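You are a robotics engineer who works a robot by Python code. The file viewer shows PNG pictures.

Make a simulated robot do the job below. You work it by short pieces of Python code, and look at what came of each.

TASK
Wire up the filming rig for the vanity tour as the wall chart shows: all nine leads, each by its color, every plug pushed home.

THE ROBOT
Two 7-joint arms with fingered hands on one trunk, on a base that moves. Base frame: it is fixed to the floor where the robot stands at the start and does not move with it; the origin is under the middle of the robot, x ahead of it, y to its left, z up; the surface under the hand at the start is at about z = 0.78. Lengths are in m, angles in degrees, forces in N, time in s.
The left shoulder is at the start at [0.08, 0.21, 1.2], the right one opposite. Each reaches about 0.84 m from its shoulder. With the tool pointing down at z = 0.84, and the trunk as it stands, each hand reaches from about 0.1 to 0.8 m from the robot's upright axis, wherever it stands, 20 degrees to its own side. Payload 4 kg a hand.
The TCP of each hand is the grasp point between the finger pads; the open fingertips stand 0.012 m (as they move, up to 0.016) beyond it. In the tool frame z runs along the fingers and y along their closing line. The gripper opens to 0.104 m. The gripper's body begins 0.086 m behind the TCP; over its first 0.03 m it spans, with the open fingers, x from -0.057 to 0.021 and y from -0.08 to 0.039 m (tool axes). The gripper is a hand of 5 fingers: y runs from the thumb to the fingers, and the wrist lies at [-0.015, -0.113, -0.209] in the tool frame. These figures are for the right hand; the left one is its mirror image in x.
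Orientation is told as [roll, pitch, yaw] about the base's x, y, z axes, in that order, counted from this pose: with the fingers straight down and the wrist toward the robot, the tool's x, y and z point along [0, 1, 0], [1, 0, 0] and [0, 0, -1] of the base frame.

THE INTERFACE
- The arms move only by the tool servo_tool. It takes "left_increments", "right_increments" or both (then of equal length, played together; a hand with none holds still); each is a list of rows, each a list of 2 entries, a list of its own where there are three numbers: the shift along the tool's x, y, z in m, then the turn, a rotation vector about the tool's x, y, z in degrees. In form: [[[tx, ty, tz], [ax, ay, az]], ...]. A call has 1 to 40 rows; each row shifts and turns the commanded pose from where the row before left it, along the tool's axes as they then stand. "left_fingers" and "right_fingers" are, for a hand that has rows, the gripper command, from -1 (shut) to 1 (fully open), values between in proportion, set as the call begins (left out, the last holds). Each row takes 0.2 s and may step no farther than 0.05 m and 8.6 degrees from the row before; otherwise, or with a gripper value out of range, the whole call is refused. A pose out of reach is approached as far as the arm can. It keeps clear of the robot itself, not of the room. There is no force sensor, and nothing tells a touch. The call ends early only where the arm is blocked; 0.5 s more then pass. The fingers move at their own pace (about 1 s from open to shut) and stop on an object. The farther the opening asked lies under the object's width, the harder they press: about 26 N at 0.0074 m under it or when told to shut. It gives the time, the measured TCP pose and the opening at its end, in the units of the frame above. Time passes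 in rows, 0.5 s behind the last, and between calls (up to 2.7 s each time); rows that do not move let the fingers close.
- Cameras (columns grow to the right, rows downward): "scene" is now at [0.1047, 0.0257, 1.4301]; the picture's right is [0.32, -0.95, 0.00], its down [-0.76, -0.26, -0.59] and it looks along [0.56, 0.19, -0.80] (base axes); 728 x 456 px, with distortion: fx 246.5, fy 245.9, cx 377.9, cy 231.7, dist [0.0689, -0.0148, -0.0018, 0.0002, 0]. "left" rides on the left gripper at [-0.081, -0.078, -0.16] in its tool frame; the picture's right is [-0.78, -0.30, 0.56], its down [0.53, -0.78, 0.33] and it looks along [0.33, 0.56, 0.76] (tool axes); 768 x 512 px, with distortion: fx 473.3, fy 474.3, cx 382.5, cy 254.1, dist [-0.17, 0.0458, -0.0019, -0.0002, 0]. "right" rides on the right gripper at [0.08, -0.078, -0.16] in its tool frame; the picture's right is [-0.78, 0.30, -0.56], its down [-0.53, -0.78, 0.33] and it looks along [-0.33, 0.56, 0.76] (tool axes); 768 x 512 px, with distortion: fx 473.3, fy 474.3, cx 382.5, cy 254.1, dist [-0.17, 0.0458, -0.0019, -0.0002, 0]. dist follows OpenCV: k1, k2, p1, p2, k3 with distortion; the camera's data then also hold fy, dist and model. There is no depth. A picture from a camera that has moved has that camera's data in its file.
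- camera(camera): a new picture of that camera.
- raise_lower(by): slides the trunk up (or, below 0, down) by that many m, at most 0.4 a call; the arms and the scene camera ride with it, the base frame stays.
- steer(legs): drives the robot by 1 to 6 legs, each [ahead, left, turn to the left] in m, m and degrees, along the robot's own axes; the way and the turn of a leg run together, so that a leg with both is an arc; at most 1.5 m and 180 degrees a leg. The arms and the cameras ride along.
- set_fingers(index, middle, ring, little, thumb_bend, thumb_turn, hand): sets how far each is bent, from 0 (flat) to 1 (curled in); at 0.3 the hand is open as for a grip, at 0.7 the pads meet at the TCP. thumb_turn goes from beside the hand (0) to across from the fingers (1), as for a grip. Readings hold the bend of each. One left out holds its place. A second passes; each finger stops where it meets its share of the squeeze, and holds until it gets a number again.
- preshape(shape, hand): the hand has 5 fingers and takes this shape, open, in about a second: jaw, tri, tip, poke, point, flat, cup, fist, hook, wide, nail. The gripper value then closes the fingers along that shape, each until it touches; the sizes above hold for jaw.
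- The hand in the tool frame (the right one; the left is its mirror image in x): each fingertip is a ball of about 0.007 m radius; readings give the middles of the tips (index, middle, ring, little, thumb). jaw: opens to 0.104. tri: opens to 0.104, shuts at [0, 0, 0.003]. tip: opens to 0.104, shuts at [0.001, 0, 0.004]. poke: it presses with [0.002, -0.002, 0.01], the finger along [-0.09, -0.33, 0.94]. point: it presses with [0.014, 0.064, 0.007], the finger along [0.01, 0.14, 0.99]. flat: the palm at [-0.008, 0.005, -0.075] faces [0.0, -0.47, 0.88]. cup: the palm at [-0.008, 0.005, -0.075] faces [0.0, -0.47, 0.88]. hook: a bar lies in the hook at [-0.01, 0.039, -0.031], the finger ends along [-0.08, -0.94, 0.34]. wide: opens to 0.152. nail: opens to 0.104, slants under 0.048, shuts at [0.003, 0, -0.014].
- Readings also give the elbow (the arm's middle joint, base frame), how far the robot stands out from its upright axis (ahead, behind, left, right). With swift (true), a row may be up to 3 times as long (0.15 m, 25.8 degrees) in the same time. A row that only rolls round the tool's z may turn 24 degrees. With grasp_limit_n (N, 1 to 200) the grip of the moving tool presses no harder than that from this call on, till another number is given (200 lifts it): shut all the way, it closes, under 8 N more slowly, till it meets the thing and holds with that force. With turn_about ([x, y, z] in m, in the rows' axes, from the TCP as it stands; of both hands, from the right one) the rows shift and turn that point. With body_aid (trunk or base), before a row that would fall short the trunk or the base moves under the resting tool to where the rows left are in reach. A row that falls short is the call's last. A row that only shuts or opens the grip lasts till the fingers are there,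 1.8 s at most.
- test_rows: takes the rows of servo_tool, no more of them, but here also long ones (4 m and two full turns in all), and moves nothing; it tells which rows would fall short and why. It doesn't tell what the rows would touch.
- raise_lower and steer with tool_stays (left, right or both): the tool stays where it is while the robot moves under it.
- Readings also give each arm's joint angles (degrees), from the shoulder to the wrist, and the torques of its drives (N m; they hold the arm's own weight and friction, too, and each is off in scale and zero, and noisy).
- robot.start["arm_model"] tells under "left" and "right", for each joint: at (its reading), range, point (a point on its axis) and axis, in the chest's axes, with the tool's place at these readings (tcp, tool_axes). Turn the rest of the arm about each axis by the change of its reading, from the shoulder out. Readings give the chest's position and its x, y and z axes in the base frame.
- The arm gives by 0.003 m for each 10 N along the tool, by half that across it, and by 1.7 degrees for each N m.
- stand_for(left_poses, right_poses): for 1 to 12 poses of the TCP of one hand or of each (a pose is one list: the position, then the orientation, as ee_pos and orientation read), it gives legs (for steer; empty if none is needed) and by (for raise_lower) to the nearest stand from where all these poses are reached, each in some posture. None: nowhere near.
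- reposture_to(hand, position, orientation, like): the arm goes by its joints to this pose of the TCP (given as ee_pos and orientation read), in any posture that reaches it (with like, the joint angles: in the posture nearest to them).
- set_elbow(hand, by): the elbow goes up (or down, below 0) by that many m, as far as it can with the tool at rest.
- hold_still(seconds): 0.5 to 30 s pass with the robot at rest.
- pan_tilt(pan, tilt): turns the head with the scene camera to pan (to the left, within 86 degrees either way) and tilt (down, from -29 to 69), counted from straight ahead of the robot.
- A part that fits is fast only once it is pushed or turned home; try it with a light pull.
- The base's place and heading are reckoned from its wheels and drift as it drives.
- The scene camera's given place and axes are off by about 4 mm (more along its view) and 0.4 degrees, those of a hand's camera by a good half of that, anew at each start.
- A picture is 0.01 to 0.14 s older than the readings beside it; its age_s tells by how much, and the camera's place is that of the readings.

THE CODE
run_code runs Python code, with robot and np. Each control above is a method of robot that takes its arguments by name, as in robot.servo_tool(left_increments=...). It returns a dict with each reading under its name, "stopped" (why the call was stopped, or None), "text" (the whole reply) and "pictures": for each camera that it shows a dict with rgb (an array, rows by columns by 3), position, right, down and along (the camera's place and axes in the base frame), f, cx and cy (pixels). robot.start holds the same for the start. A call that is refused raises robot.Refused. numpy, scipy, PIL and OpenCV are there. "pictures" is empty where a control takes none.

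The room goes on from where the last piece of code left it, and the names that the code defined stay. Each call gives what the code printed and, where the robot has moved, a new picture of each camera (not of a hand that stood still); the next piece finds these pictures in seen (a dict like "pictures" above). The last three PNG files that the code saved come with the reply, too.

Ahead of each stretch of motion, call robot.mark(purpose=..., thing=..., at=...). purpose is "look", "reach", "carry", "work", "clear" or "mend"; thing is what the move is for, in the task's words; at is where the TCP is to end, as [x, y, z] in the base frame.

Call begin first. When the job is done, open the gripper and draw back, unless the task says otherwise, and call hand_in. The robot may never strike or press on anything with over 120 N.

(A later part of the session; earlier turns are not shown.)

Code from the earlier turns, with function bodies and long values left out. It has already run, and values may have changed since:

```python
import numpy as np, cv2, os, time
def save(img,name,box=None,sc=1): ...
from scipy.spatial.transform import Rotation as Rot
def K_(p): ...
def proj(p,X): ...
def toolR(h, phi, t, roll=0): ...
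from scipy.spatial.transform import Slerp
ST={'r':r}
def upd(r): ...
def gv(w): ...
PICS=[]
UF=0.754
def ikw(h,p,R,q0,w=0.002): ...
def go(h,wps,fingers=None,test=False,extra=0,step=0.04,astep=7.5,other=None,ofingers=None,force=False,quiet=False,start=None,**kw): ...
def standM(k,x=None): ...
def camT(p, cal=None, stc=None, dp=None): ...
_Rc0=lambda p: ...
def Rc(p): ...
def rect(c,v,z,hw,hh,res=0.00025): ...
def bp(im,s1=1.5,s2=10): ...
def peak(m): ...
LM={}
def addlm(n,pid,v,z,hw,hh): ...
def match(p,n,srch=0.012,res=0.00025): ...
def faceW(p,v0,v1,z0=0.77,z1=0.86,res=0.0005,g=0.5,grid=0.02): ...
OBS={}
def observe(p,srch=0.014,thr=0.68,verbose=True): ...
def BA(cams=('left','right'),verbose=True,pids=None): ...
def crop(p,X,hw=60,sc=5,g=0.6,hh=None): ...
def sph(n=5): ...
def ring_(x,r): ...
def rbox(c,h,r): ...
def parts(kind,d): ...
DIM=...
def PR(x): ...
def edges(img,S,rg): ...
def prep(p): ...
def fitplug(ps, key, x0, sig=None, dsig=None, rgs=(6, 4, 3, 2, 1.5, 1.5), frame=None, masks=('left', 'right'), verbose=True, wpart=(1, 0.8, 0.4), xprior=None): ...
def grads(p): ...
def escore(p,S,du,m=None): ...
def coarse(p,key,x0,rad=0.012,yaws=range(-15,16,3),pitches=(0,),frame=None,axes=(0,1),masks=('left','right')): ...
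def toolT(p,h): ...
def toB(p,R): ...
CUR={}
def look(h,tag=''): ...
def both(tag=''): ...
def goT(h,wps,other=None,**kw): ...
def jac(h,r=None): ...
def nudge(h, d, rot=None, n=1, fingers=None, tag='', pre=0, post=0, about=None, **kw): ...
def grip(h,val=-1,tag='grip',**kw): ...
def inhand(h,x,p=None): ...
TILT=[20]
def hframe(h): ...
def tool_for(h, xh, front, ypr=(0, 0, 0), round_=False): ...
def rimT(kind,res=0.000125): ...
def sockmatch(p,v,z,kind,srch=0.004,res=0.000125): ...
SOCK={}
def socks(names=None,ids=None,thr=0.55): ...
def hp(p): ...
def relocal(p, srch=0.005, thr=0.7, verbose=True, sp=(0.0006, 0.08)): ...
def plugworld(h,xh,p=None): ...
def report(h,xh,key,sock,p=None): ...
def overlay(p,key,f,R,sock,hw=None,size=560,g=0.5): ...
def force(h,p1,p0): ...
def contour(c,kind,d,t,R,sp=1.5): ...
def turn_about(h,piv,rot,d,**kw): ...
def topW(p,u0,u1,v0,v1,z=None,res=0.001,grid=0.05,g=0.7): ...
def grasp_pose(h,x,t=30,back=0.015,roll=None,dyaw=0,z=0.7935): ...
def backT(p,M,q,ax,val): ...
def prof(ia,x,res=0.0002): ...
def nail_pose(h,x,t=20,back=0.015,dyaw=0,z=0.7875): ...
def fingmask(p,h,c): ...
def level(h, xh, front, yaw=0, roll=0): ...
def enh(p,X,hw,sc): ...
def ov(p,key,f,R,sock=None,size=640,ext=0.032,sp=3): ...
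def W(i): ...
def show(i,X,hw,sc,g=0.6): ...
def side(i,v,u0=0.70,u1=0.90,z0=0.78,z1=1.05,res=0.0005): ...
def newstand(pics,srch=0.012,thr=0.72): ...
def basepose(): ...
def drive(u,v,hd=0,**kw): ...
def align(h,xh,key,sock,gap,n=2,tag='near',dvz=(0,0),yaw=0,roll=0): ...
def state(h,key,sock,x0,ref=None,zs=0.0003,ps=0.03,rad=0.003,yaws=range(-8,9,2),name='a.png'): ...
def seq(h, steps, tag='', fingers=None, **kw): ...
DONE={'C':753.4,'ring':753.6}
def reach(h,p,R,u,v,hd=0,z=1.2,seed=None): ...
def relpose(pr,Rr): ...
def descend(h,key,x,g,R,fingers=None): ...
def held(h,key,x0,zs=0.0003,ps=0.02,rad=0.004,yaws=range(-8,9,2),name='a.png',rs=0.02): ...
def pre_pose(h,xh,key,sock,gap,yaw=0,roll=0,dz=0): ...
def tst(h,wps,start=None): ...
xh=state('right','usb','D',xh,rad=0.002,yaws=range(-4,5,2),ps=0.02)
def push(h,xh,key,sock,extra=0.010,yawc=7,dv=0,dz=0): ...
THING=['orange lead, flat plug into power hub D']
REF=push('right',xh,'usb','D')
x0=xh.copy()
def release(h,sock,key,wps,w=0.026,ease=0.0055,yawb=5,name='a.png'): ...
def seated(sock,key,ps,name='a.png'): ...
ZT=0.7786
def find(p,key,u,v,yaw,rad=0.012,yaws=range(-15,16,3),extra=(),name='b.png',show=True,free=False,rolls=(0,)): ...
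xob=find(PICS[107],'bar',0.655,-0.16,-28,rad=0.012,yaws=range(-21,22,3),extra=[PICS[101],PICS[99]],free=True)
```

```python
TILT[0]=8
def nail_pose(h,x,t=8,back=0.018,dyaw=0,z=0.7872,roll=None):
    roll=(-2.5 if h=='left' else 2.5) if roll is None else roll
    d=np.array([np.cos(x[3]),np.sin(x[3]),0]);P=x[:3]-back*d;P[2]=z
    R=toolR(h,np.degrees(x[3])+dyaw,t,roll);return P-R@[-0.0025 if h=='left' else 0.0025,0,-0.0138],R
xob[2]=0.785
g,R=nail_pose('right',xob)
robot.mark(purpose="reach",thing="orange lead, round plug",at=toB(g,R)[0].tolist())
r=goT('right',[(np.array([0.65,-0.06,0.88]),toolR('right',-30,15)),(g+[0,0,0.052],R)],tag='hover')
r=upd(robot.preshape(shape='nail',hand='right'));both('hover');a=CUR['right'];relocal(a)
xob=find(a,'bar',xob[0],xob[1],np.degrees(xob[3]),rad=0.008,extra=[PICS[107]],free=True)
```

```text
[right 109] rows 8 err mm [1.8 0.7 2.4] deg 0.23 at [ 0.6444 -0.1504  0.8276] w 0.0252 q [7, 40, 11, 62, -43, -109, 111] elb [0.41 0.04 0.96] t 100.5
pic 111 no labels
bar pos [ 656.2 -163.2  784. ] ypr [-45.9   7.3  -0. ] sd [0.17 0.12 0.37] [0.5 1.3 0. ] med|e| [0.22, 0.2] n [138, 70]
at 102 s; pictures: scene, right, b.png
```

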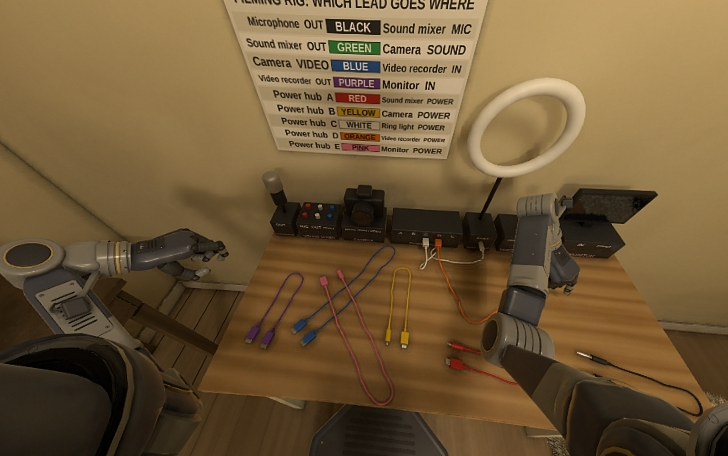

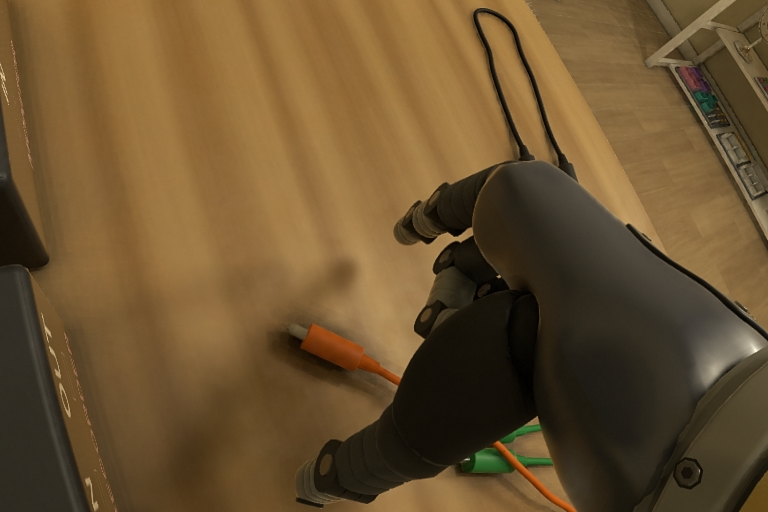

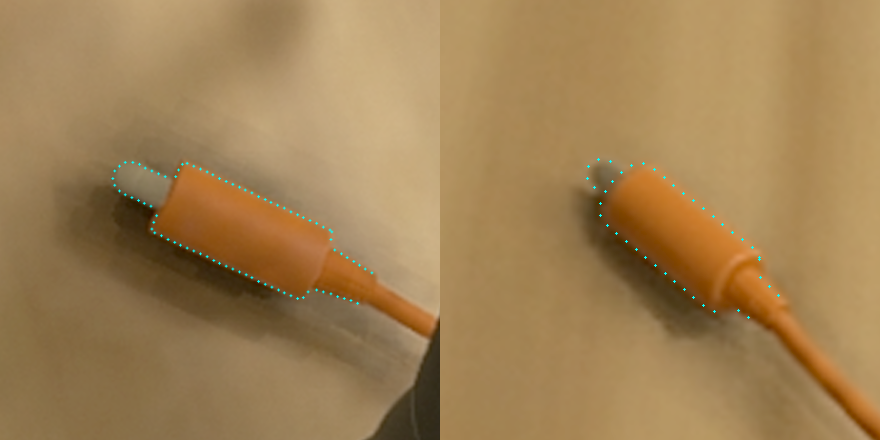

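```python
def nail_down(h,key,x,g,R,w=0.023,slow=True):
    p,R0=hp(CUR[h]);top=g+[0,0,0.027]
    W=[(top,R,max(np.linalg.norm(top-p),0.002)/7)] if slow else [(top,R,0.02)]
    r=goT(h,W+[(g,R,0.009)],fingers=gv(w),tag='at')
    a=CUR[h];relocal(a,verbose=False)
    x,_,im=fitplug([a],key,x,sig=[.01,.01,.0003,.3,.02,.01],rgs=(3,2,1.5))
    xh=inhand(h,x);print('in hand',(xh[:3]*1e3).round(1),np.degrees(xh[3:]).round(1),'tips',(np.array(r[h+'_fingertips'])[[0,4]]*1e3).round(1).tolist(),'tq',r[h+'_joint torques'],'z',hp(a)[0][2].round(4))
    tp,Rr=hp(a);print('tip heights',[round((tp+Rr@t)[2],4) for t in np.array(r[h+'_fingertips'])[[0,4]]])
    save(im,'a.png');return x,xh
xob[2]=0.7847
g,R=nail_pose('right',xob,z=0.7868)
print(ST['r']['right_joint torques'])
xob,xh=nail_down('right','bar',xob,g,R)
```

```text
[-0.25, 10.44, -1.81, 6.42, -0.85, 0.02, 0.03]
[right 113] rows 11 err mm [-0.3  0.5  2. ] deg 0.22 at [ 0.6433 -0.149   0.7748] w 0.023 q [7, 38, 12, 55, -42, -102, 117] elb [0.4  0.04 0.95] t 106.5
bar pos [ 655.8 -163.6  785. ] ypr [-46.5   8.3   0. ] sd [0.17 0.1  0.28] [0.5 1.1 0. ] med|e| [0.3] n [154]
in hand [19.2 -0.9 10.2] [-1.1  8.4 -2.5] tips [[1.8, 18.9, -13.5], [1.8, -19.0, -14.8]] tq [-0.49, 9.85, -1.77, 6.89, -0.84, -0.11, 0.03] z 0.7748
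tip heights [np.float64(0.7876), np.float64(0.7905)]
at 107 s; pictures: scene, right, a.png
```

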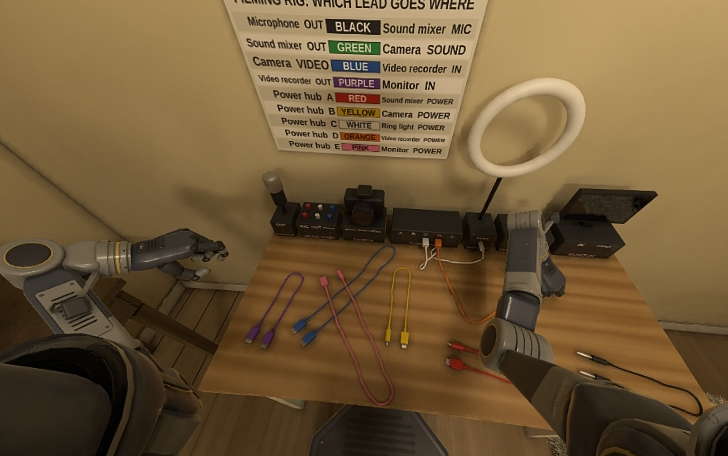

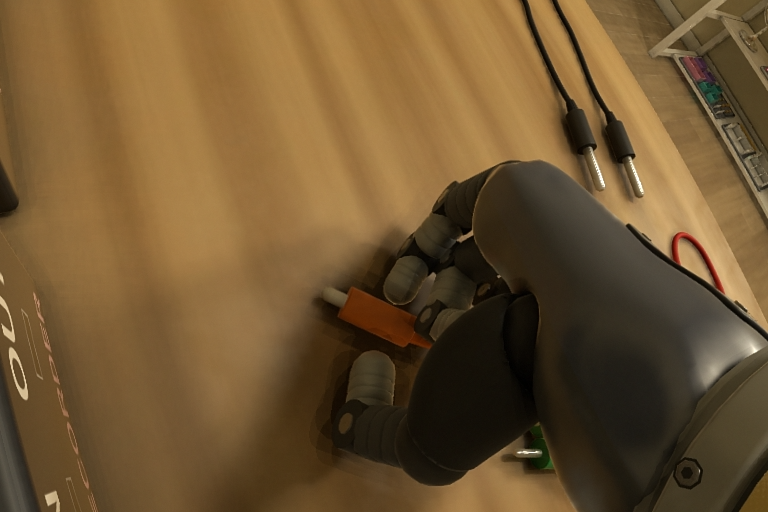

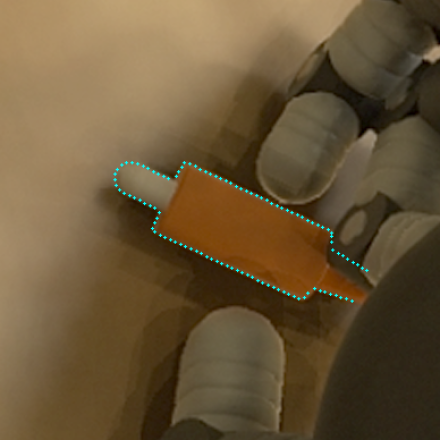

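```python
def nail_pose(h,x,t=8,back=0.018,dyaw=0,z=0.7868,roll=None):
    roll=(2.5 if h=='left' else -2.0) if roll is None else roll
    d=np.array([np.cos(x[3]),np.sin(x[3]),0]);P=x[:3]-back*d;P[2]=z
    R=toolR(h,np.degrees(x[3])+dyaw,t,roll);return P-R@[-0.002 if h=='left' else 0.002,0,-0.0142],R
d=np.array([np.cos(xob[3]),np.sin(xob[3]),0]);piv=xob[:3]-0.019*d+[0,0,0.004]
seq('right',[([0,0,-0.0018],-4.5*d,1,piv)],tag='at')
def tiph(h):
    a=CUR[h];tp,Rr=hp(a);print('tip heights',[round(float((tp+Rr@t)[2]),4) for t in np.array(a['r'][h+'_fingertips'])[[0,4]]],a['r'][h+'_joint torques'])
tiph('right')
xh=inhand('right',xob)
grip('right',grasp_limit_n=5)
xh=held('right','bar',xh,zs=0.0005,ps=0.04);tiph('right')
```

```text
[right 115] asked [-0.8 -0.8 -1.8] moved [-0.3  0.4 -2.5] turn [-3.1  3.3  0. ] at [ 0.643  -0.1486  0.7722] w 0.0231 t 107.1
tip heights [0.7865, 0.7872] [-0.36, 9.84, -1.62, 5.73, -0.76, -0.06, 0.03]
[right 117] w 0.0091 tips [[4.7, 10.0, -14.3], [3.1, -12.9, -16.6]] at [ 0.6438 -0.1494  0.7716] tq [0.47, 10.02, -1.41, 5.77, -0.87, -0.06, -0.02] t 108.4
bar pos [20.1  2.  13.1] ypr [-4.6  7.5  2.1] sd [0.2  0.22 0.43] [1.  1.8 0. ] med|e| [0.29] n [112]
   tips [[4.7, 10.0, -14.3], [3.1, -12.9, -16.6]]
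tip heights [0.7868, 0.7881] [0.47, 10.02, -1.41, 5.77, -0.87, -0.06, -0.02]
at 109 s; pictures: scene, right, a.png
```

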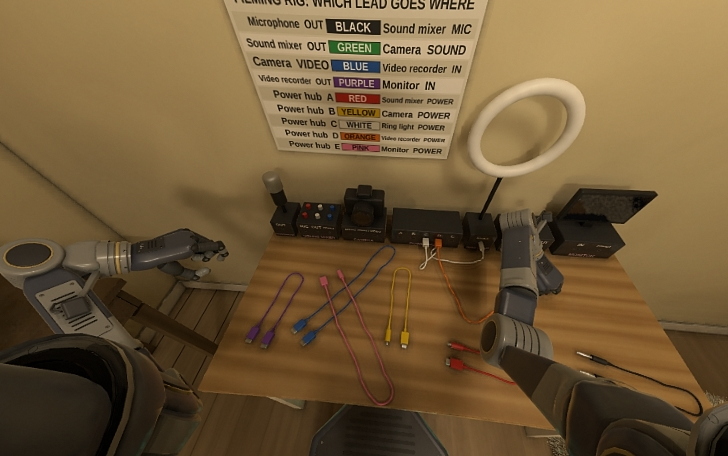

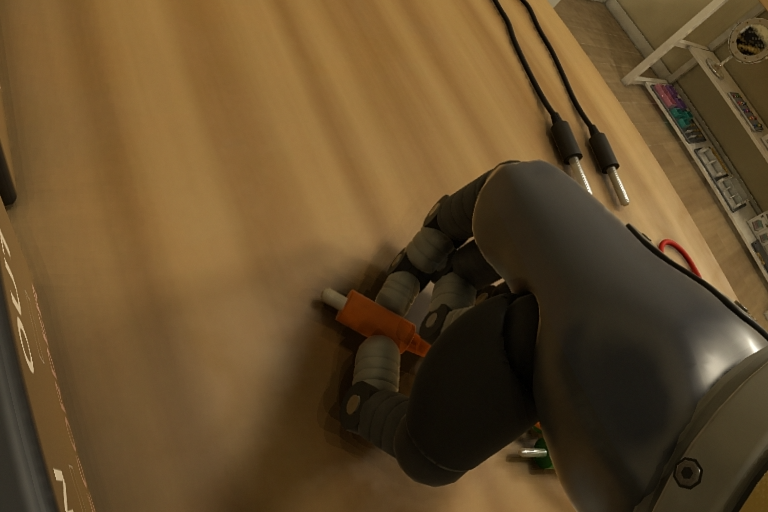

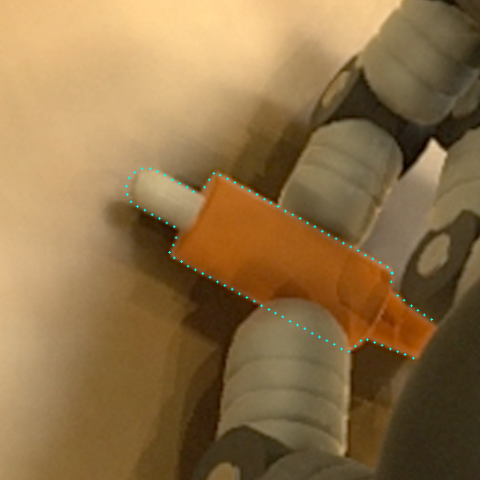

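```python
THING[0]='orange lead, round plug into video recorder POWER'
e=pre_pose('right',xh,'bar','recP',0.028,roll=10,dz=0.002)
robot.mark(purpose="carry",thing="orange lead, round plug to video recorder POWER",at=toB(e[0]+[0.037,0,0],np.eye(3))[0].tolist())
p,R=hp(CUR['right'])
r=goT('right',[(p+[0,0,0.016],R,0.008),(p+[0.018,0.025,0.04],Slerp([0,1],Rot.from_matrix([R,e[1]]))(0.45).as_matrix(),0.02),e+(0.015,)],tag='pre',fingers=-1,grasp_limit_n=15)
a=CUR['right'];relocal(a)
xh=state('right','bar','recP',xh,zs=0.001,ps=0.15,rad=0.003,yaws=range(-10,11,2))
```

```text
[right 119] rows 10 err mm [ 1.4 -0.9 -0.7] deg 0.26 at [ 0.6997 -0.0919  0.8039] w 0.0063 q [6, 26, 7, 80, -25, -83, 77] elb [0.34 0.05 0.92] t 111.2
pic 119 no labels
tips [[3.0, 10.1, -13.1], [3.1, -12.9, -16.6]]
bar pos [19.5  2.8 12.6] ypr [-3.9  8.6  2.1] sd [0.2  0.41 0.82] [1.6 3.  0. ] med|e| [0.26] n [115]
tip-socket mm [-27.2   0.1   0.6] front gap 36.9 ypr [ 0.9  1.2 12. ]
at 111 s; pictures: scene, right, a.png
```

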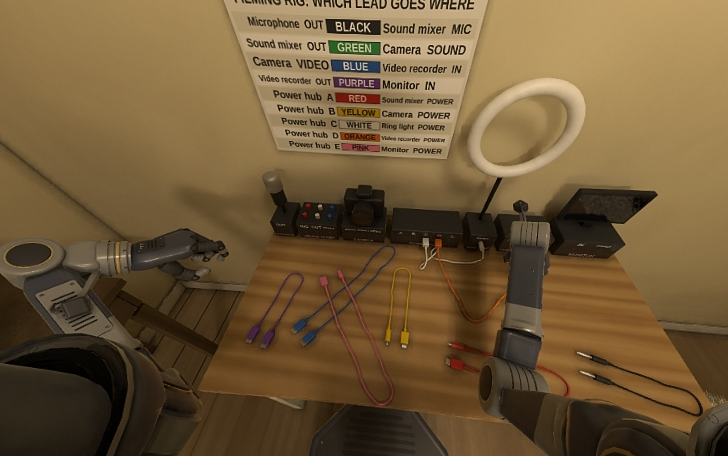

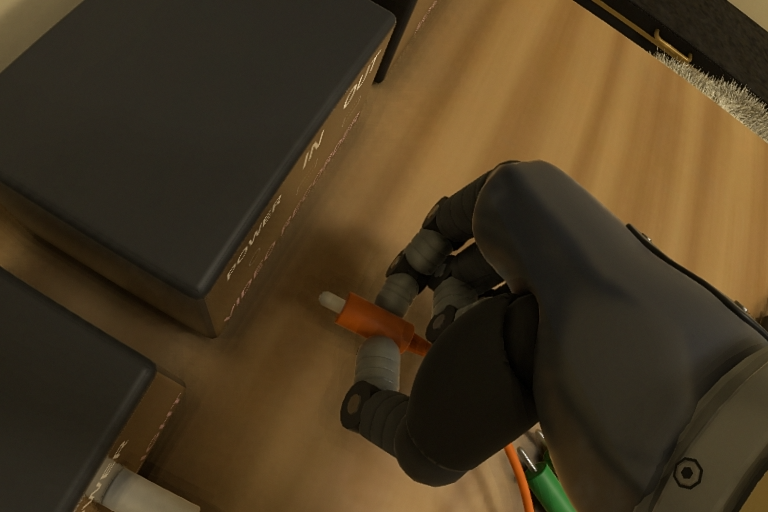

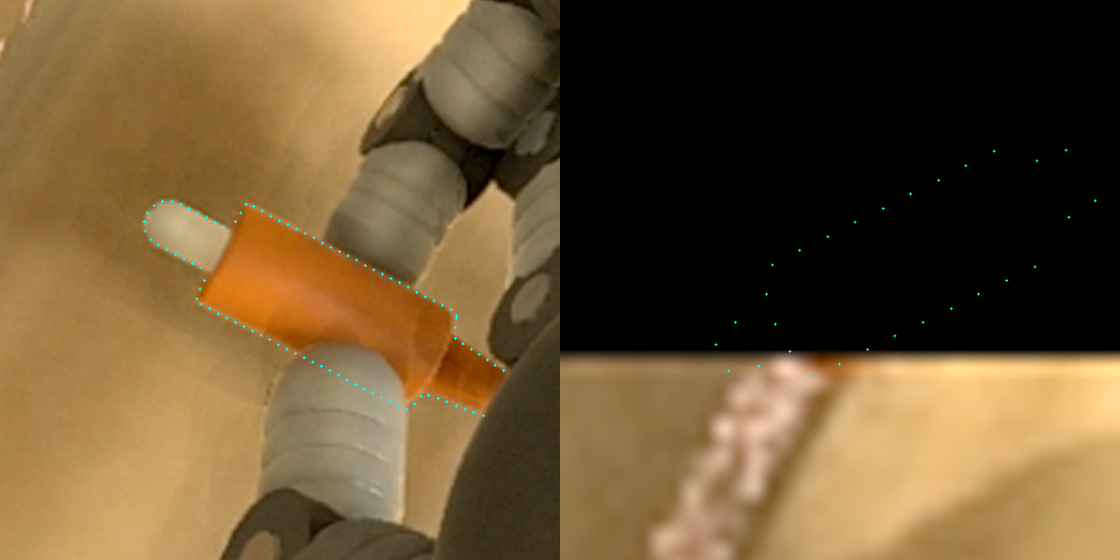

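```python
def reftex(n):
    l=LM[n]
    if 'G' not in l:
        g=np.sqrt(rect(camT(PICS[l['src']]),l['v'],l['z'],l['hw']+0.001,l['hh']+0.001).astype(np.float32).min(2)+1)
        bg=np.percentile(g,35);l['G']=np.clip(g-bg-0.4,0,None)**1.3
    return l['G']
def match2(p,n,sp=5):
    l=LM[n];c=camT(p);G=reftex(n);res=0.00025
    if c['position'][0]>UF-0.012: return None
    uv=proj(c,[[UF,l['v']+a*l['hw'],l['z']+b*l['hh']] for a in(-1,0,1) for b in(-1,1)]);H,W=p['rgb'].shape[:2]
    x0,y0=np.floor(uv.min(0)-2).astype(int);x1,y1=np.ceil(uv.max(0)+2).astype(int)
    if min(x0,y0)<sp or x1>W-sp-1 or y1>H-sp-1: return None
    S=4 if (x1-x0)*(y1-y0)<6000 else 2;xs=x0+(np.arange((x1-x0)*S)+.5)/S-.5;ys=y0+(np.arange((y1-y0)*S)+.5)/S-.5
    gx,gy=np.meshgrid(xs,ys);q=np.c_[gx.ravel(),gy.ravel()].reshape(-1,1,2)
    nn=cv2.undistortPointsIter(q,K_(c),np.array(c['dist'],float),None,None,(1,12,0)).reshape(-1,2);d=np.c_[nn,np.ones(len(nn))]@Rc(c).T
    t=(UF-c['position'][0])/np.maximum(d[:,0],1e-4);X=c['position']+d*t[:,None]
    mx=((l['v']-X[:,1])/res+G.shape[1]//2).astype(np.float32).reshape(gx.shape);my=((l['z']-X[:,2])/res+G.shape[0]//2).astype(np.float32).reshape(gx.shape)
    T=cv2.remap(G,mx.clip(-9,9e3),my.clip(-9,9e3),cv2.INTER_LINEAR);M=((mx>0)&(mx<G.shape[1])&(my>0)&(my<G.shape[0])).astype(np.float32)
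    T=cv2.GaussianBlur(cv2.resize(T,(x1-x0,y1-y0),interpolation=cv2.INTER_AREA),(0,0),0.7);M=cv2.dilate((cv2.resize(M,(x1-x0,y1-y0),interpolation=cv2.INTER_AREA)>0.3).astype(np.uint8),np.ones((3,3),np.uint8))
    if '_w' not in p:
        g=np.sqrt(p['rgb'].astype(np.float32).mean(2)+1);p['_w']=cv2.GaussianBlur(cv2.morphologyEx(g,cv2.MORPH_TOPHAT,np.ones((7,7),np.uint8)),(0,0),0.7)
    I=p['_w'][y0-sp:y1+sp,x0-sp:x1+sp]
    m=np.nan_to_num(cv2.matchTemplate(I,T,cv2.TM_CCOEFF_NORMED,mask=M.astype(np.float32)));sc,x,y=peak(m)
    return sc,proj(c,[UF,l['v'],l['z']])[0]+[x-sp,y-sp]
def observe2(p,sp=5,thr=0.72):
    o={}
    for n in LM:
        m=match2(p,n,sp)
        if m and m[0]>thr:o[n]=m
    return o
_observe=observe
def observe(p,srch=0.005,thr=0.7,verbose=False):
    o=observe2(p,5 if srch<0.008 else 12,0.72);OBS[p['id']]={n:m[1] for n,m in o.items()};return o
t0=time.time()
for i in (89,101,107,119,65): 
    p=PICS[i];p['dp']=np.zeros(6);o=observe2(p);o1=_observe(p,0.005,0.7,False);c=camT(p)
    print(i,{n:(round(m[0],2),(m[1]-proj(c,[UF,LM[n]['v'],LM[n]['z']])[0]).round(1).tolist(),(m[1]-o1[n][1]).round(2).tolist() if n in o1 else None) for n,m in o.items()})
    relocal(p)
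print(time.time()-t0)
report('right',xh,'bar','recP')
```

```text
89 {'ringP': (0.95, [0.0, -0.6], [-0.15, -0.0]), 'ringN': (0.8, [0.3, -0.4], [0.15, 0.06]), 'monI': (0.95, [0.6, -0.6], [0.07, -0.1]), 'monN': (0.92, [0.5, -0.2], [-0.02, 0.04]), 'recP': (0.97, [0.1, -0.7], [-0.08, -0.12]), 'recI': (0.98, [0.2, -0.7], [-0.06, -0.31]), 'recO': (0.97, [0.3, -0.6], [0.06, -0.07]), 'recV': (0.95, [0.1, -0.3], [-0.06, 0.14]), 'recR': (0.96, [0.3, -0.3], [0.01, 0.12])}
pic 89 right labels 9 shift mm [ 0.2 -0.  -0.5] rot [-0.01 -0.03 -0.02] res 0.25
101 {'tC': (0.84, [-2.9, -4.3], None), 'tD': (0.96, [-2.2, -4.2], None), 'tE': (0.99, [-1.9, -2.9], [-0.04, 0.15]), 'hubH': (0.8, [-2.1, -3.5], None), 'ringP': (0.91, [-1.1, -2.1], None), 'ringN': (0.75, [-1.1, -2.2], None), 'recV': (0.84, [-0.9, -0.7], None), 'recR': (0.78, [0.0, -1.6], None)}
pic 101 right labels 8 shift mm [-1.4  0.8 -0.3] rot [-0.05 -0.04 -0.16] res {'tC': 0.2, 'tD': 0.5, 'tE': 0.3, 'hubH': 0.2, 'ringP': 0.1, 'ringN': 0.1, 'recV': 1.0, 'recR': 0.5}
107 {'tD': (0.98, [-1.0, -2.9], [-0.11, -0.09]), 'tE': (0.97, [-0.7, -2.1], [-0.07, 0.08]), 'ringP': (0.89, [-0.2, -1.8], None), 'ringN': (0.74, [-0.2, -1.7], None), 'recP': (0.92, [0.0, -0.8], None), 'recI': (0.95, [-0.0, -0.3], None), 'recV': (0.78, [0.1, -0.6], None), 'recR': (0.84, [0.0, -0.4], None)}
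pic 107 right labels 8 shift mm [-0.7  1.2  0.2] rot [ 0.06 -0.03 -0.11] res 0.41
119 {'recP': (0.96, [-2.1, -3.5], None), 'recI': (0.97, [-1.2, -3.9], None), 'recO': (0.87, [-1.2, -3.2], None), 'recV': (0.91, [-2.0, -2.3], None), 'recR': (0.9, [-1.0, -2.8], None)}
pic 119 right labels 5 shift mm [-0.9  0.3 -1. ] rot [-0.03  0.03 -0.04] res 0.5
65 {'ringP': (0.95, [1.9, -2.0], None), 'ringN': (0.88, [1.2, -2.2], None)}
pic 65 left labels 2 shift mm [-0.8 -0.4  0.1] rot [-0.07 -0.01  0.01] res {'ringP': 0.2, 'ringN': 0.4}
2.1016228199005127
tip-socket mm [-28.2   0.4  -0.5] front gap 37.9 ypr [ 1.   1.3 12.1]
at 111 s; pictures: none, as the robot has not moved
```

```python
use=[1,2,3,5,6,7,9,11,13,19,21,22,37,39,43,45,50,59,65,68,85,86,88,89,91,97,98,99,101,107,111,117,119]
for i in use: relocal(PICS[i],verbose=False)
out=BA(pids=[i for i in use if OBS.get(i)])
print({i:(PICS[i]['dp'][:3]*1e3).round(1).tolist() for i in use[-9:]})
socks(names=['C','D','E','recP','recI','recO','monI','monP'],ids=[11,13,19,22,43,68,86,89,99],thr=0.6)
seated('D','usb',[PICS[107]],None);seated('D','usb',[PICS[107],PICS[106]],None);seated('C','usb',[PICS[101]],None);seated('ring','bar',[PICS[107]],None);seated('ring','bar',[PICS[85]],None)
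```

```text
left [-1.8  -1.92  1.64] [-0.011  0.097 -0.048] sd [0.21 0.3  0.38] [0.038 0.033 0.038]
right [-0.54  2.65  1.9 ] [-0.135  0.027 -0.231] sd [0.3  0.35 0.4 ] [0.037 0.033 0.038]
stand 0 [3.64 0.23] -0.186 sd [0.45 0.43]
stand 1 [ 3.52 -0.31] -0.246 sd [0.16 0.2 ]
stand 2 [2.71 0.24] -0.192 sd [0.27 0.27]
stand 3 [3.21 1.82] -0.021 sd [0.27 0.32]
z sd 0.44 rms {1: 0.13, 2: 0.08, 3: 0.09, 5: 0.08, 6: 0.09, 7: 0.1, 9: 0.06, 11: 0.11, 13: 0.12, 19: 0.25, 21: 0.35, 22: 0.11, 37: 0.2, 39: 0.2, 43: 0.1, 45: 0.1, 50: 0.16, 59: 0.1, 65: 0.47, 68: 0.11, 85: 0.09, 86: 0.15, 88: 0.23, 89: 0.11, 91: 0.09, 97: 0.19, 98: 0.14, 99: 0.19, 101: 0.13, 107: 0.21, 111: 0.26, 119: 0.24}
{91: [0.1, 0.0, 0.2], 97: [0.1, -0.1, -0.3], 98: [-0.3, -0.2, 0.0], 99: [0.1, -0.7, -0.3], 101: [0.2, 0.4, 0.1], 107: [-0.1, 0.2, -0.4], 111: [-0.3, -0.1, 0.3], 117: [0.0, 0.0, 0.0], 119: [0.1, 0.2, 0.4]}
D [130.25 817.88] 22(0.64 0.4 0.4) 99(0.77 -0.4 -0.4)
E [ 90.19 817.9 ] 22(0.72 0.3 0.4) 99(0.74 -0.3 -0.4)
recP [-90.13 818.17] 11(0.80 -0.1 -0.3) 13(0.74 -0.1 -0.1) 19(0.75 -0.2 -0.2) 22(0.77 0.3 0.0) 43(0.77 -0.4 -0.0) 68(0.72 0.2 0.2) 86(0.74 0.1 0.1) 89(0.77 0.2 0.1)
recI [-130.27  818.19] 11(0.79 -0.1 -0.2) 13(0.78 -0.1 -0.0) 19(0.79 -0.2 -0.1) 22(0.77 0.2 0.1) 43(0.76 -0.5 -0.1) 68(0.73 0.6 0.0) 86(0.72 0.3 0.1) 89(0.81 0.1 0.2)
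recO [-170.4   818.18] 11(0.79 -0.2 -0.2) 13(0.78 -0.2 -0.1) 19(0.79 -0.1 -0.0) 68(0.72 0.6 0.1) 86(0.73 0.4 0.0) 89(0.79 0.1 0.1)
monI [-275.6  818.3] 11(0.73 -0.3 -0.2) 19(0.73 -0.1 -0.0) 22(0.77 0.3 0.1) 89(0.78 0.1 0.0)
monP [-335.51  818.36] 11(0.60 -0.8 -0.2) 68(0.74 0.3 0.1) 86(0.77 0.2 0.1) 89(0.75 -0.2 -0.1)
usb pos [753.1 130.4 818. ] ypr [-3.9  1.7  2.9] sd [0.09 0.09 0.29] [0.3 1.2 0.8] med|e| [0.17] n [137]
SEATED D 753.1 labels [8]
usb pos [753.1 130.4 818.2] ypr [-3.9  1.8  2.4] sd [0.08 0.09 0.26] [0.3 1.  0.7] med|e| [0.16, 0.54] n [137, 35]
SEATED D 753.1 labels [8, 11]
usb pos [753.4 169.9 818.7] ypr [ 0.6 -0.8 -0.1] sd [0.07 0.08 0.27] [0.2 0.8 0.7] med|e| [0.12] n [181]
SEATED C 753.4 labels [8]
bar pos [753.3  -0.2 818.6] ypr [ 1.6 -0.4 -0. ] sd [0.16 0.2  0.26] [0.9 1.2 0. ] med|e| [0.18] n [85]
SEATED ring 753.3 labels [8]
bar pos [753.7  -0.1 818.7] ypr [1.3 0.8 0. ] sd [0.23 0.11 0.29] [0.4 1.6 0. ] med|e| [0.18] n [95]
SEATED ring 753.7 labels [12]
at 111 s; pictures: none, as the robot has not moved
```

```python
for n in SOCK: SOCK[n][2]=0.8186
a=CUR['right']
xa,_,_=fitplug([PICS[117]],'bar',np.r_[0.0201,0.002,0.0131,np.radians([-4.6,7.5,0])],sig=[.005,.005,.0003,.3,.02,.02],rgs=(1.5,1.2),frame=hframe('right'))
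xh,_,_=fitplug([a],'bar',np.r_[0.0195,0.0028,0.0128,np.radians([-3.9,7.5,0])],sig=[.005,.005,.0003,.3,.02,.02],rgs=(1.5,1.2),frame=hframe('right'))
robot.mark(purpose="work",thing=THING[0],at=toB(hp(a)[0]+[0.037,0,0],np.eye(3))[0].tolist())
align('right',xh,'bar','recP',0.005,n=3,roll=10)
relocal(CUR['right'])
xh=state('right','bar','recP',xh,zs=0.0003,ps=0.02,rad=0.002,yaws=range(-8,9,2))
```

```text
bar pos [20.   1.6 13.2] ypr [-4.6  7.2 -0. ] sd [0.14 0.15 0.28] [0.6 1.1 0. ] med|e| [0.26] n [112]
bar pos [19.4  2.5 12.8] ypr [-3.3  7.6  0. ] sd [0.14 0.16 0.29] [0.7 1.1 0. ] med|e| [0.25] n [113]
align by mm [23.3 -0.  -0.5] rot [ 0.1 -0.1 -1.4]
[right 121] moved mm [22.7  2.1 -1.3] turn [ 0.1 -0.3 -1.4] at [ 0.7217 -0.089   0.8026] w 0.0063 tq [0.0, 9.81, -1.09, 6.95, -0.74, 0.57, 0.05] t 112.2
pic 121 no labels
tips [[3.0, 10.1, -13.1], [3.1, -12.9, -16.6]]
bar pos [19.5  2.5 12.8] ypr [-3.1  7.6  0. ] sd [0.19 0.16 0.29] [0.7 1.1 0. ] med|e| [0.27] n [112]
tip-socket mm [-5.2  2.2 -0.2] front gap 14.9 ypr [ 0.2 -0.2  9.9]
at 112 s; pictures: scene, right, a.png
```

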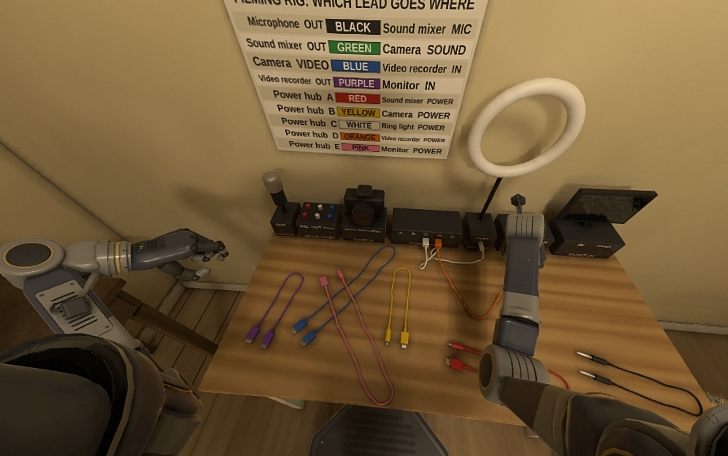

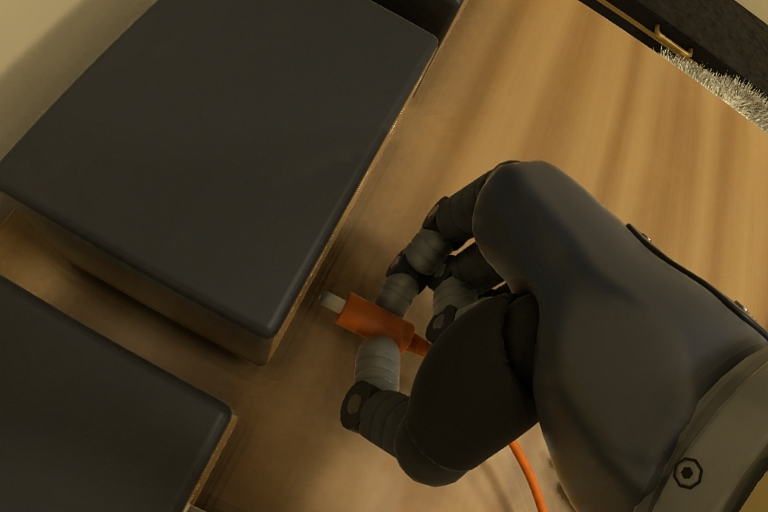

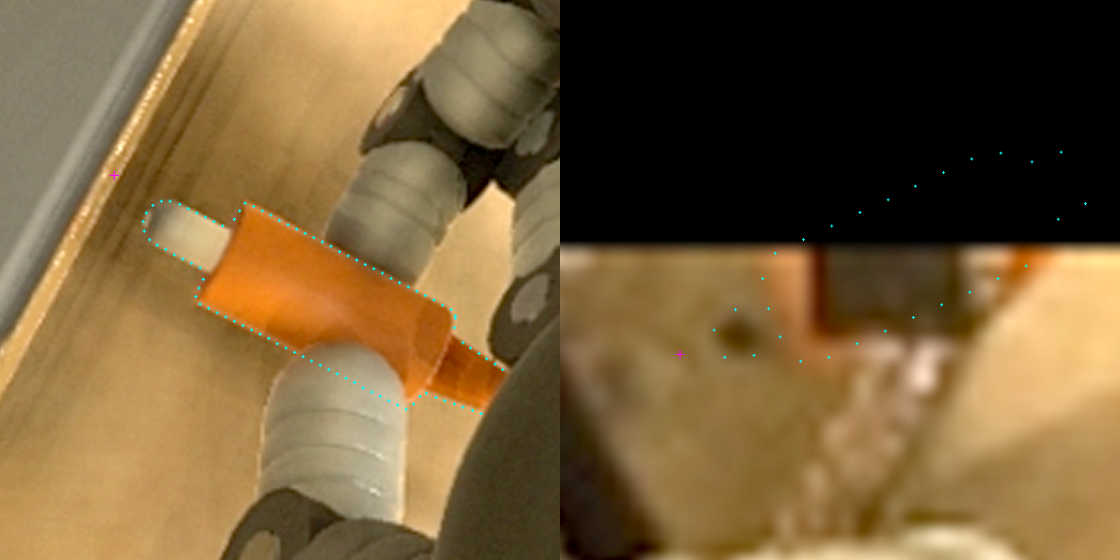

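```python
REF=push('right',xh,'bar','recP',yawc=3,extra=0.009)
x0=xh.copy();x0[0]-=0.003
xh2=state('right','bar','recP',x0,REF,rad=0.004)
```

```text
tip-socket mm [-5.2  2.2 -0.2] front gap 14.9 ypr [ 0.2 -0.2  9.9]
[right 123] asked [23.9 -0.3  0.3] moved [17.6 -2.3 -0. ] turn [ 0.5  0.5 -4.1] at [ 0.7392 -0.0913  0.8026] w 0.0057 t 114.3
tips [[7.1, 7.2, -14.4], [0.9, -11.8, -15.6]]
force on plug (u,v,z) [7.4 1.7 3.6] resid [-0.17  0.04 -0.49 -0.22 -0.13  0.02 -0.04]
bar pos [14.9 -1.9 12.8] ypr [-10.7   7.5   0. ] sd [0.27 1.04 0.3 ] [2.5 1.7 0. ] med|e| [0.35] n [26]
tip-socket mm [ 7.7 -7.7 -2.1] front gap 1.8 ypr [-11.4   1.6  11.2]
at 114 s; pictures: scene, right, a.png
```

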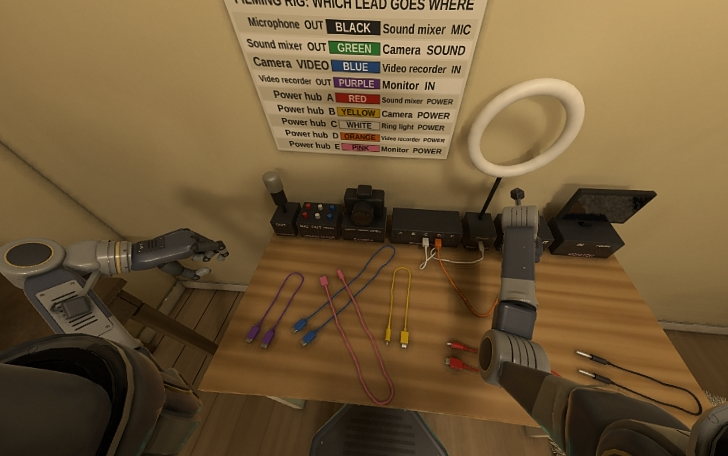

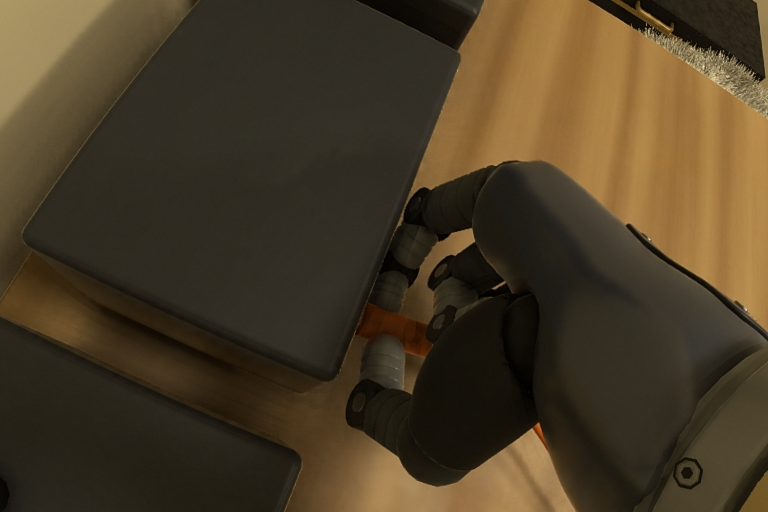

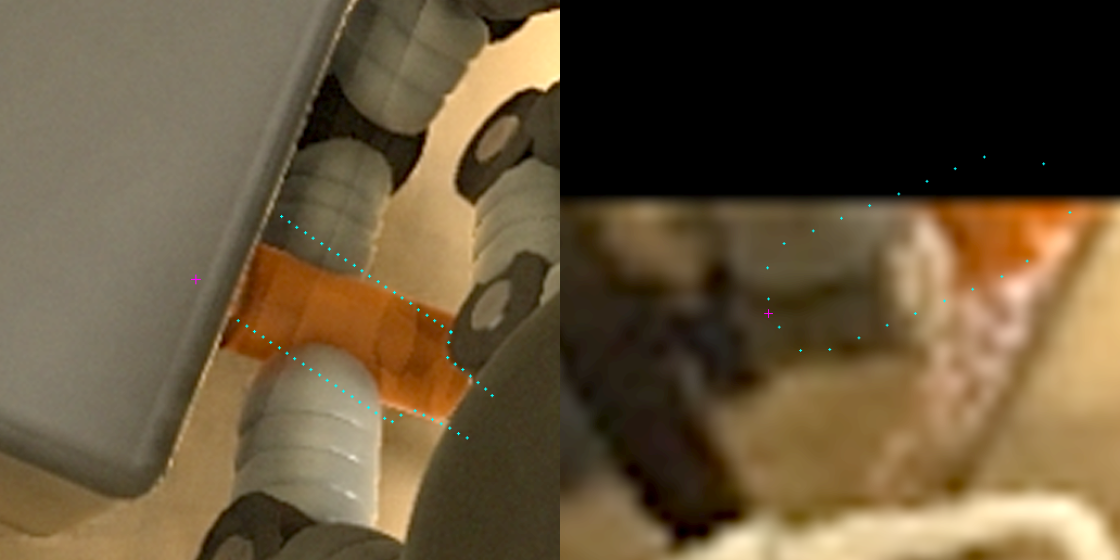

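```python
x0=xh.copy();x0[0]-=0.008;x0[3]+=0.1
xh2=state('right','bar','recP',x0,REF,rad=0.004,yaws=range(-4,13,2),ps=0.05)
save(np.hstack([enh(PICS[i],hp(PICS[i])[0]+[0,0,0.015],80,4)[0] for i in (121,123)]),'b.png')
```

```text
tips [[7.1, 7.2, -14.4], [0.9, -11.8, -15.6]]
force on plug (u,v,z) [7.4 1.7 3.6] resid [-0.17  0.04 -0.49 -0.22 -0.13  0.02 -0.04]
bar pos [11.   2.9 12.8] ypr [5.4 6.3 0. ] sd [0.38 0.28 0.3 ] [1.3 2.5 0. ] med|e| [0.2] n [37]
tip-socket mm [ 4.1 -0.1 -1.1] front gap 5.6 ypr [ 4.2 -2.4  9.2]
at 114 s; pictures: a.png, b.png
```

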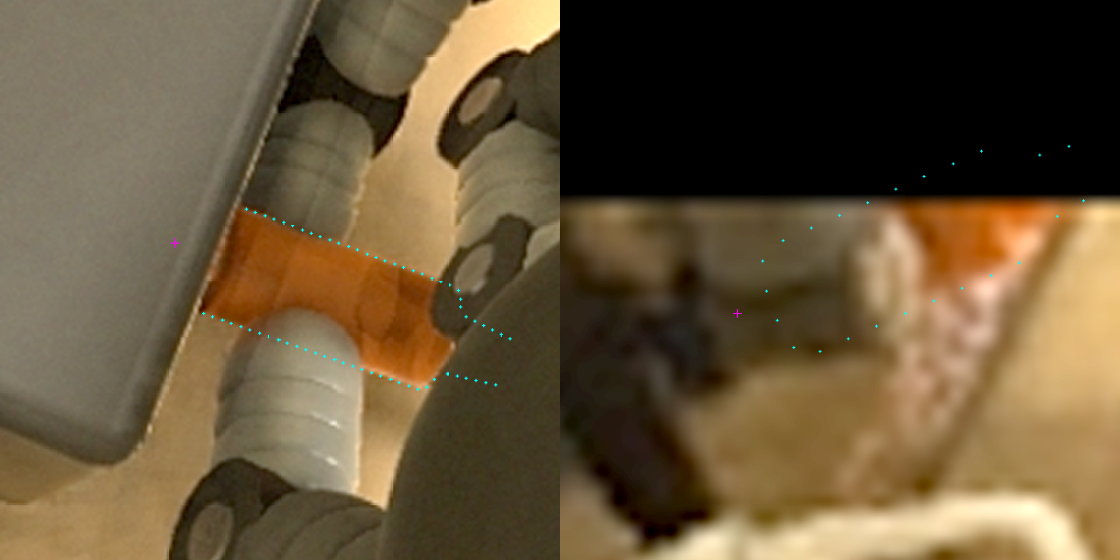

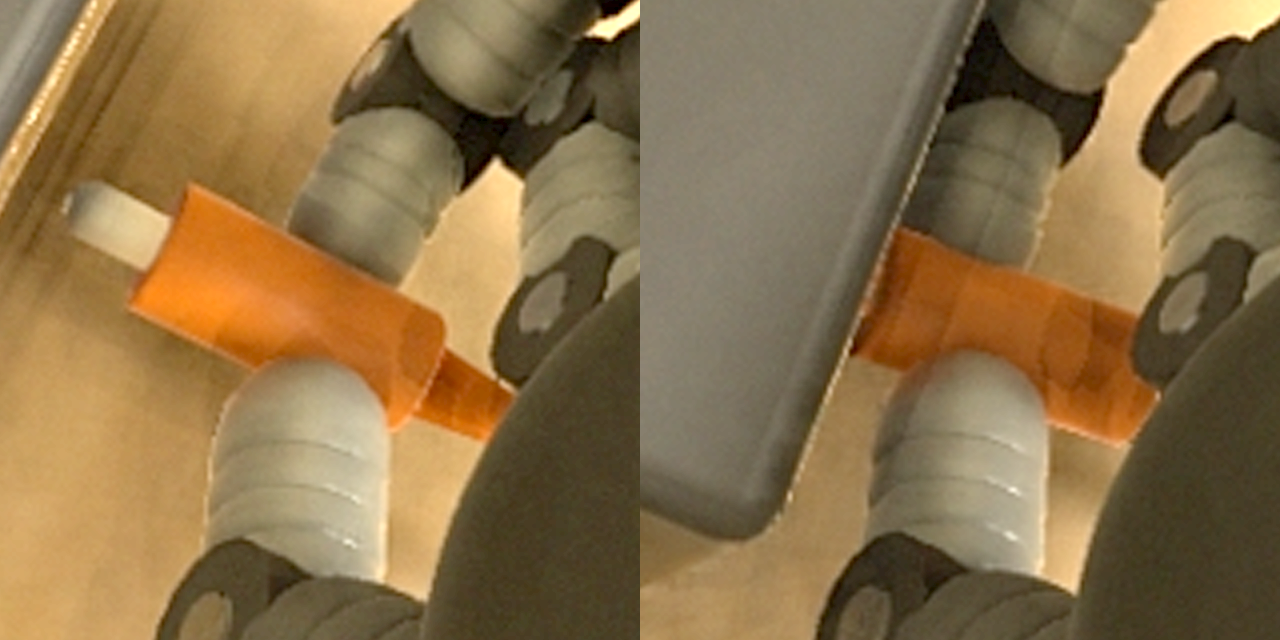

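```python
robot.mark(purpose="mend",thing="orange lead, round plug",at=toB(hp(CUR['right'])[0]+[-0.010,0,0],np.eye(3))[0].tolist())
seq('right',[([-0.002,0,0],None,2),([-0.0135,0.0005,0],None,4)],tag='slide',fingers=-1,grasp_limit_n=1.5)
x0=xh2.copy();x0[0]+=0.004
xh3=state('right','bar','recP',x0,REF,rad=0.007,yaws=range(-10,7,2),ps=0.05)
```

```text
[right 125] asked [-15.5   0.5   0. ] moved [-9.5  1.5  1.3] turn [-0.1 -0.2  0.4] at [ 0.7297 -0.0898  0.8039] w 0.0071 t 116.0
tips [[4.1, 9.3, -14.4], [4.7, -12.0, -14.9]]
force on plug (u,v,z) [-1.8 -0.4 -0.6] resid [ 0.31  0.12  0.02  0.03  0.08 -0.   -0.04]
bar pos [19.5  3.6 12.8] ypr [-1.6  6.8  0. ] sd [0.28 0.16 0.29] [1.5 2.7 0. ] med|e| [0.2] n [72]
tip-socket mm [2.9 0.8 1.3] front gap 6.8 ypr [-2.2 -1.  10. ]
at 116 s; pictures: scene, right, a.png
```

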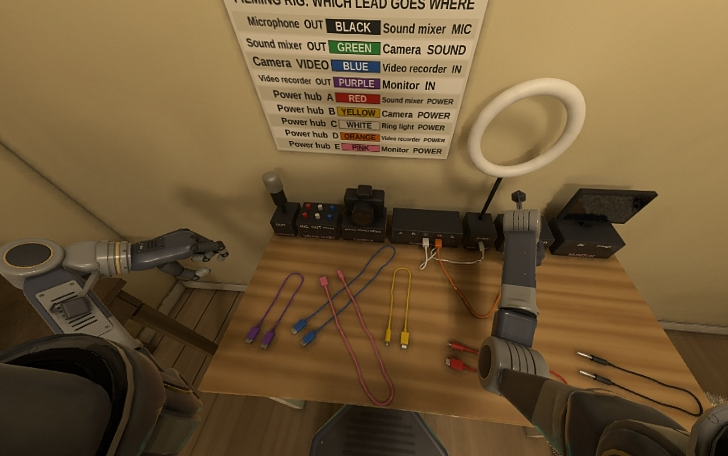

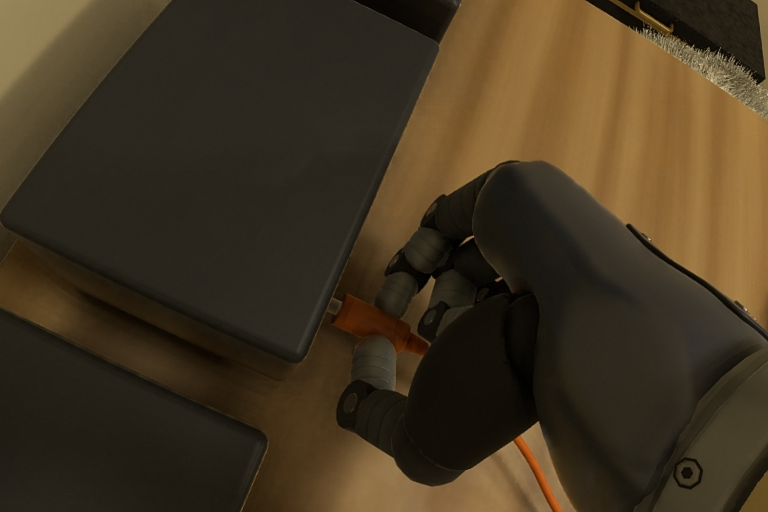

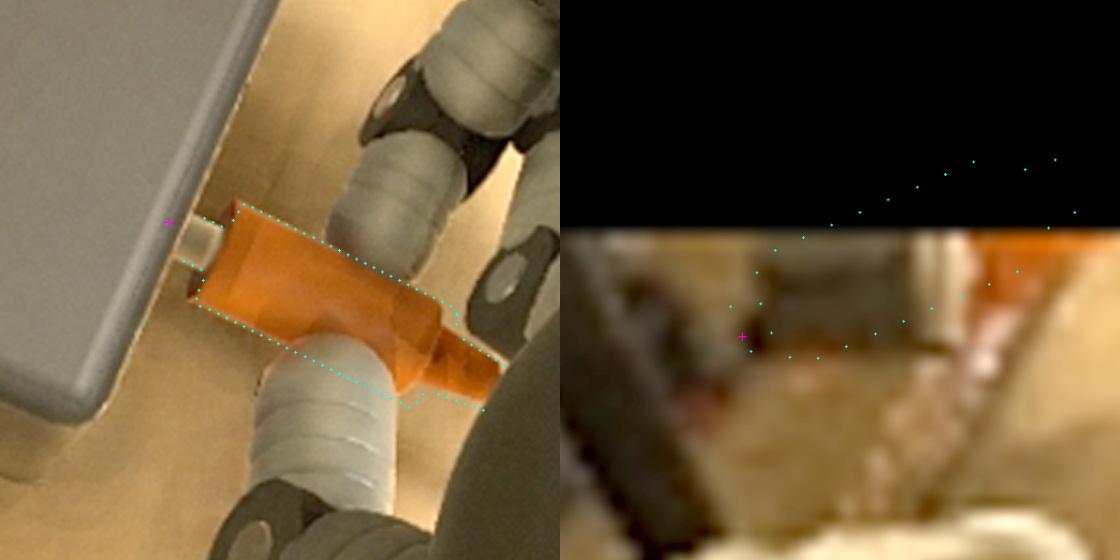

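```python
a=CUR['right']
for pt in (0,-6,-12):
    x0=xh3.copy();x0[0]+=0.0012;x0[4]=np.radians(pt);x0[3]=np.radians(-1.6+0.45*(pt-6.8))
    x,_,_=fitplug([a],'bar',x0,sig=[.005,.005,.001,.3,.2,.02],rgs=(2,1.5,1.2,1.2),frame=hframe('right'));report('right',x,'bar','recP')
f,R=plugworld('right',x);save(ov(a,'bar',f,R,'recP',size=700),'a.png')
```

```text
bar pos [20.3  3.9 13.2] ypr [ 4.8 -4.9  0. ] sd [0.28 0.41 0.82] [1.1 2.1 0. ] med|e| [0.19] n [79]
tip-socket mm [3.4 1.7 4. ] front gap 6.1 ypr [  2.2 -13.6   9.4]
bar pos [20.2  3.9 13.3] ypr [ 4.9 -5.2  0. ] sd [0.28 0.41 0.82] [1.2 2.1 0. ] med|e| [0.17] n [79]
tip-socket mm [3.3 1.7 4.1] front gap 6.1 ypr [  2.3 -13.8   9.4]
bar pos [20.2  3.9 13.4] ypr [ 5.1 -5.6  0. ] sd [0.28 0.41 0.82] [1.1 2.1 0. ] med|e| [0.17] n [78]
tip-socket mm [3.2 1.8 4.2] front gap 6.1 ypr [  2.3 -14.3   9.4]
at 116 s; pictures: a.png
```

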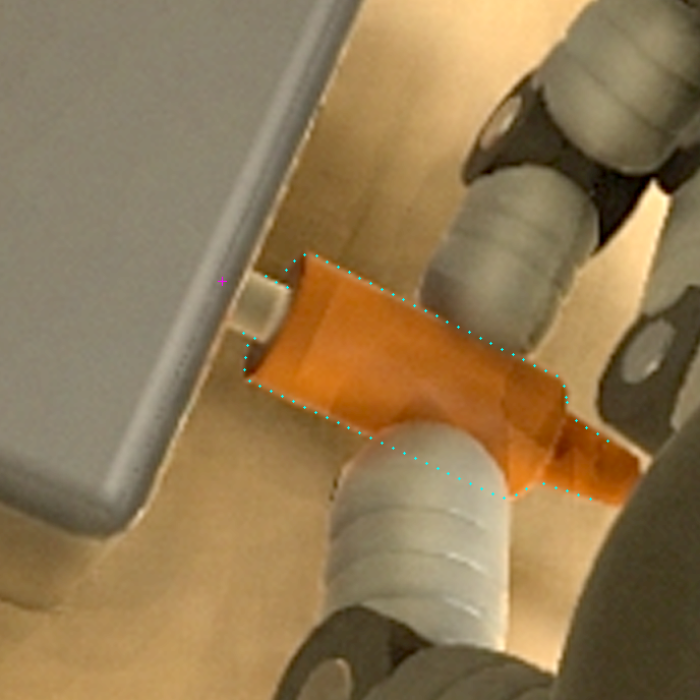

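```python
S=SOCK['recP']
seq('right',[([0,0,0.0024],[4,7,-1],3,S)],tag='level')
grip('right',grasp_limit_n=200)
x0=x.copy();x0[2]=0.0105;x0[1]=0.0026;x0[4]=np.radians(0)
xh=state('right','bar','recP',x0,REF,rad=0.003,yaws=range(-10,7,2),ps=0.2,zs=0.001)
```

```text
[right 127] asked [-1.6  1.4  5.5] moved [-0.9  0.8  5.5] turn [ 3.8  7.1 -1.1] at [ 0.7288 -0.0889  0.8094] w 0.0069 t 117.1
[right 129] w 0.0051 tips [[4.6, 9.2, -13.4], [3.7, -12.0, -15.7]] at [ 0.727  -0.0871  0.8102] tq [0.22, 10.51, -1.4, 7.37, -0.81, 0.47, 0.05] t 117.8
tips [[4.6, 9.2, -13.4], [3.7, -12.0, -15.7]]
force on plug (u,v,z) [-0.8  0.2  1.8] resid [ 0.21  0.1  -0.24 -0.08  0.02 -0.02  0.01]
bar pos [20.5  3.2 10.2] ypr [ 3.  -0.5  0. ] sd [0.73 0.51 0.94] [2.5 4.7 0. ] med|e| [0.19] n [63]
tip-socket mm [3.  2.6 2.8] front gap 6.7 ypr [-0.3 -1.9 13.3]
at 118 s; pictures: scene, right, a.png
```

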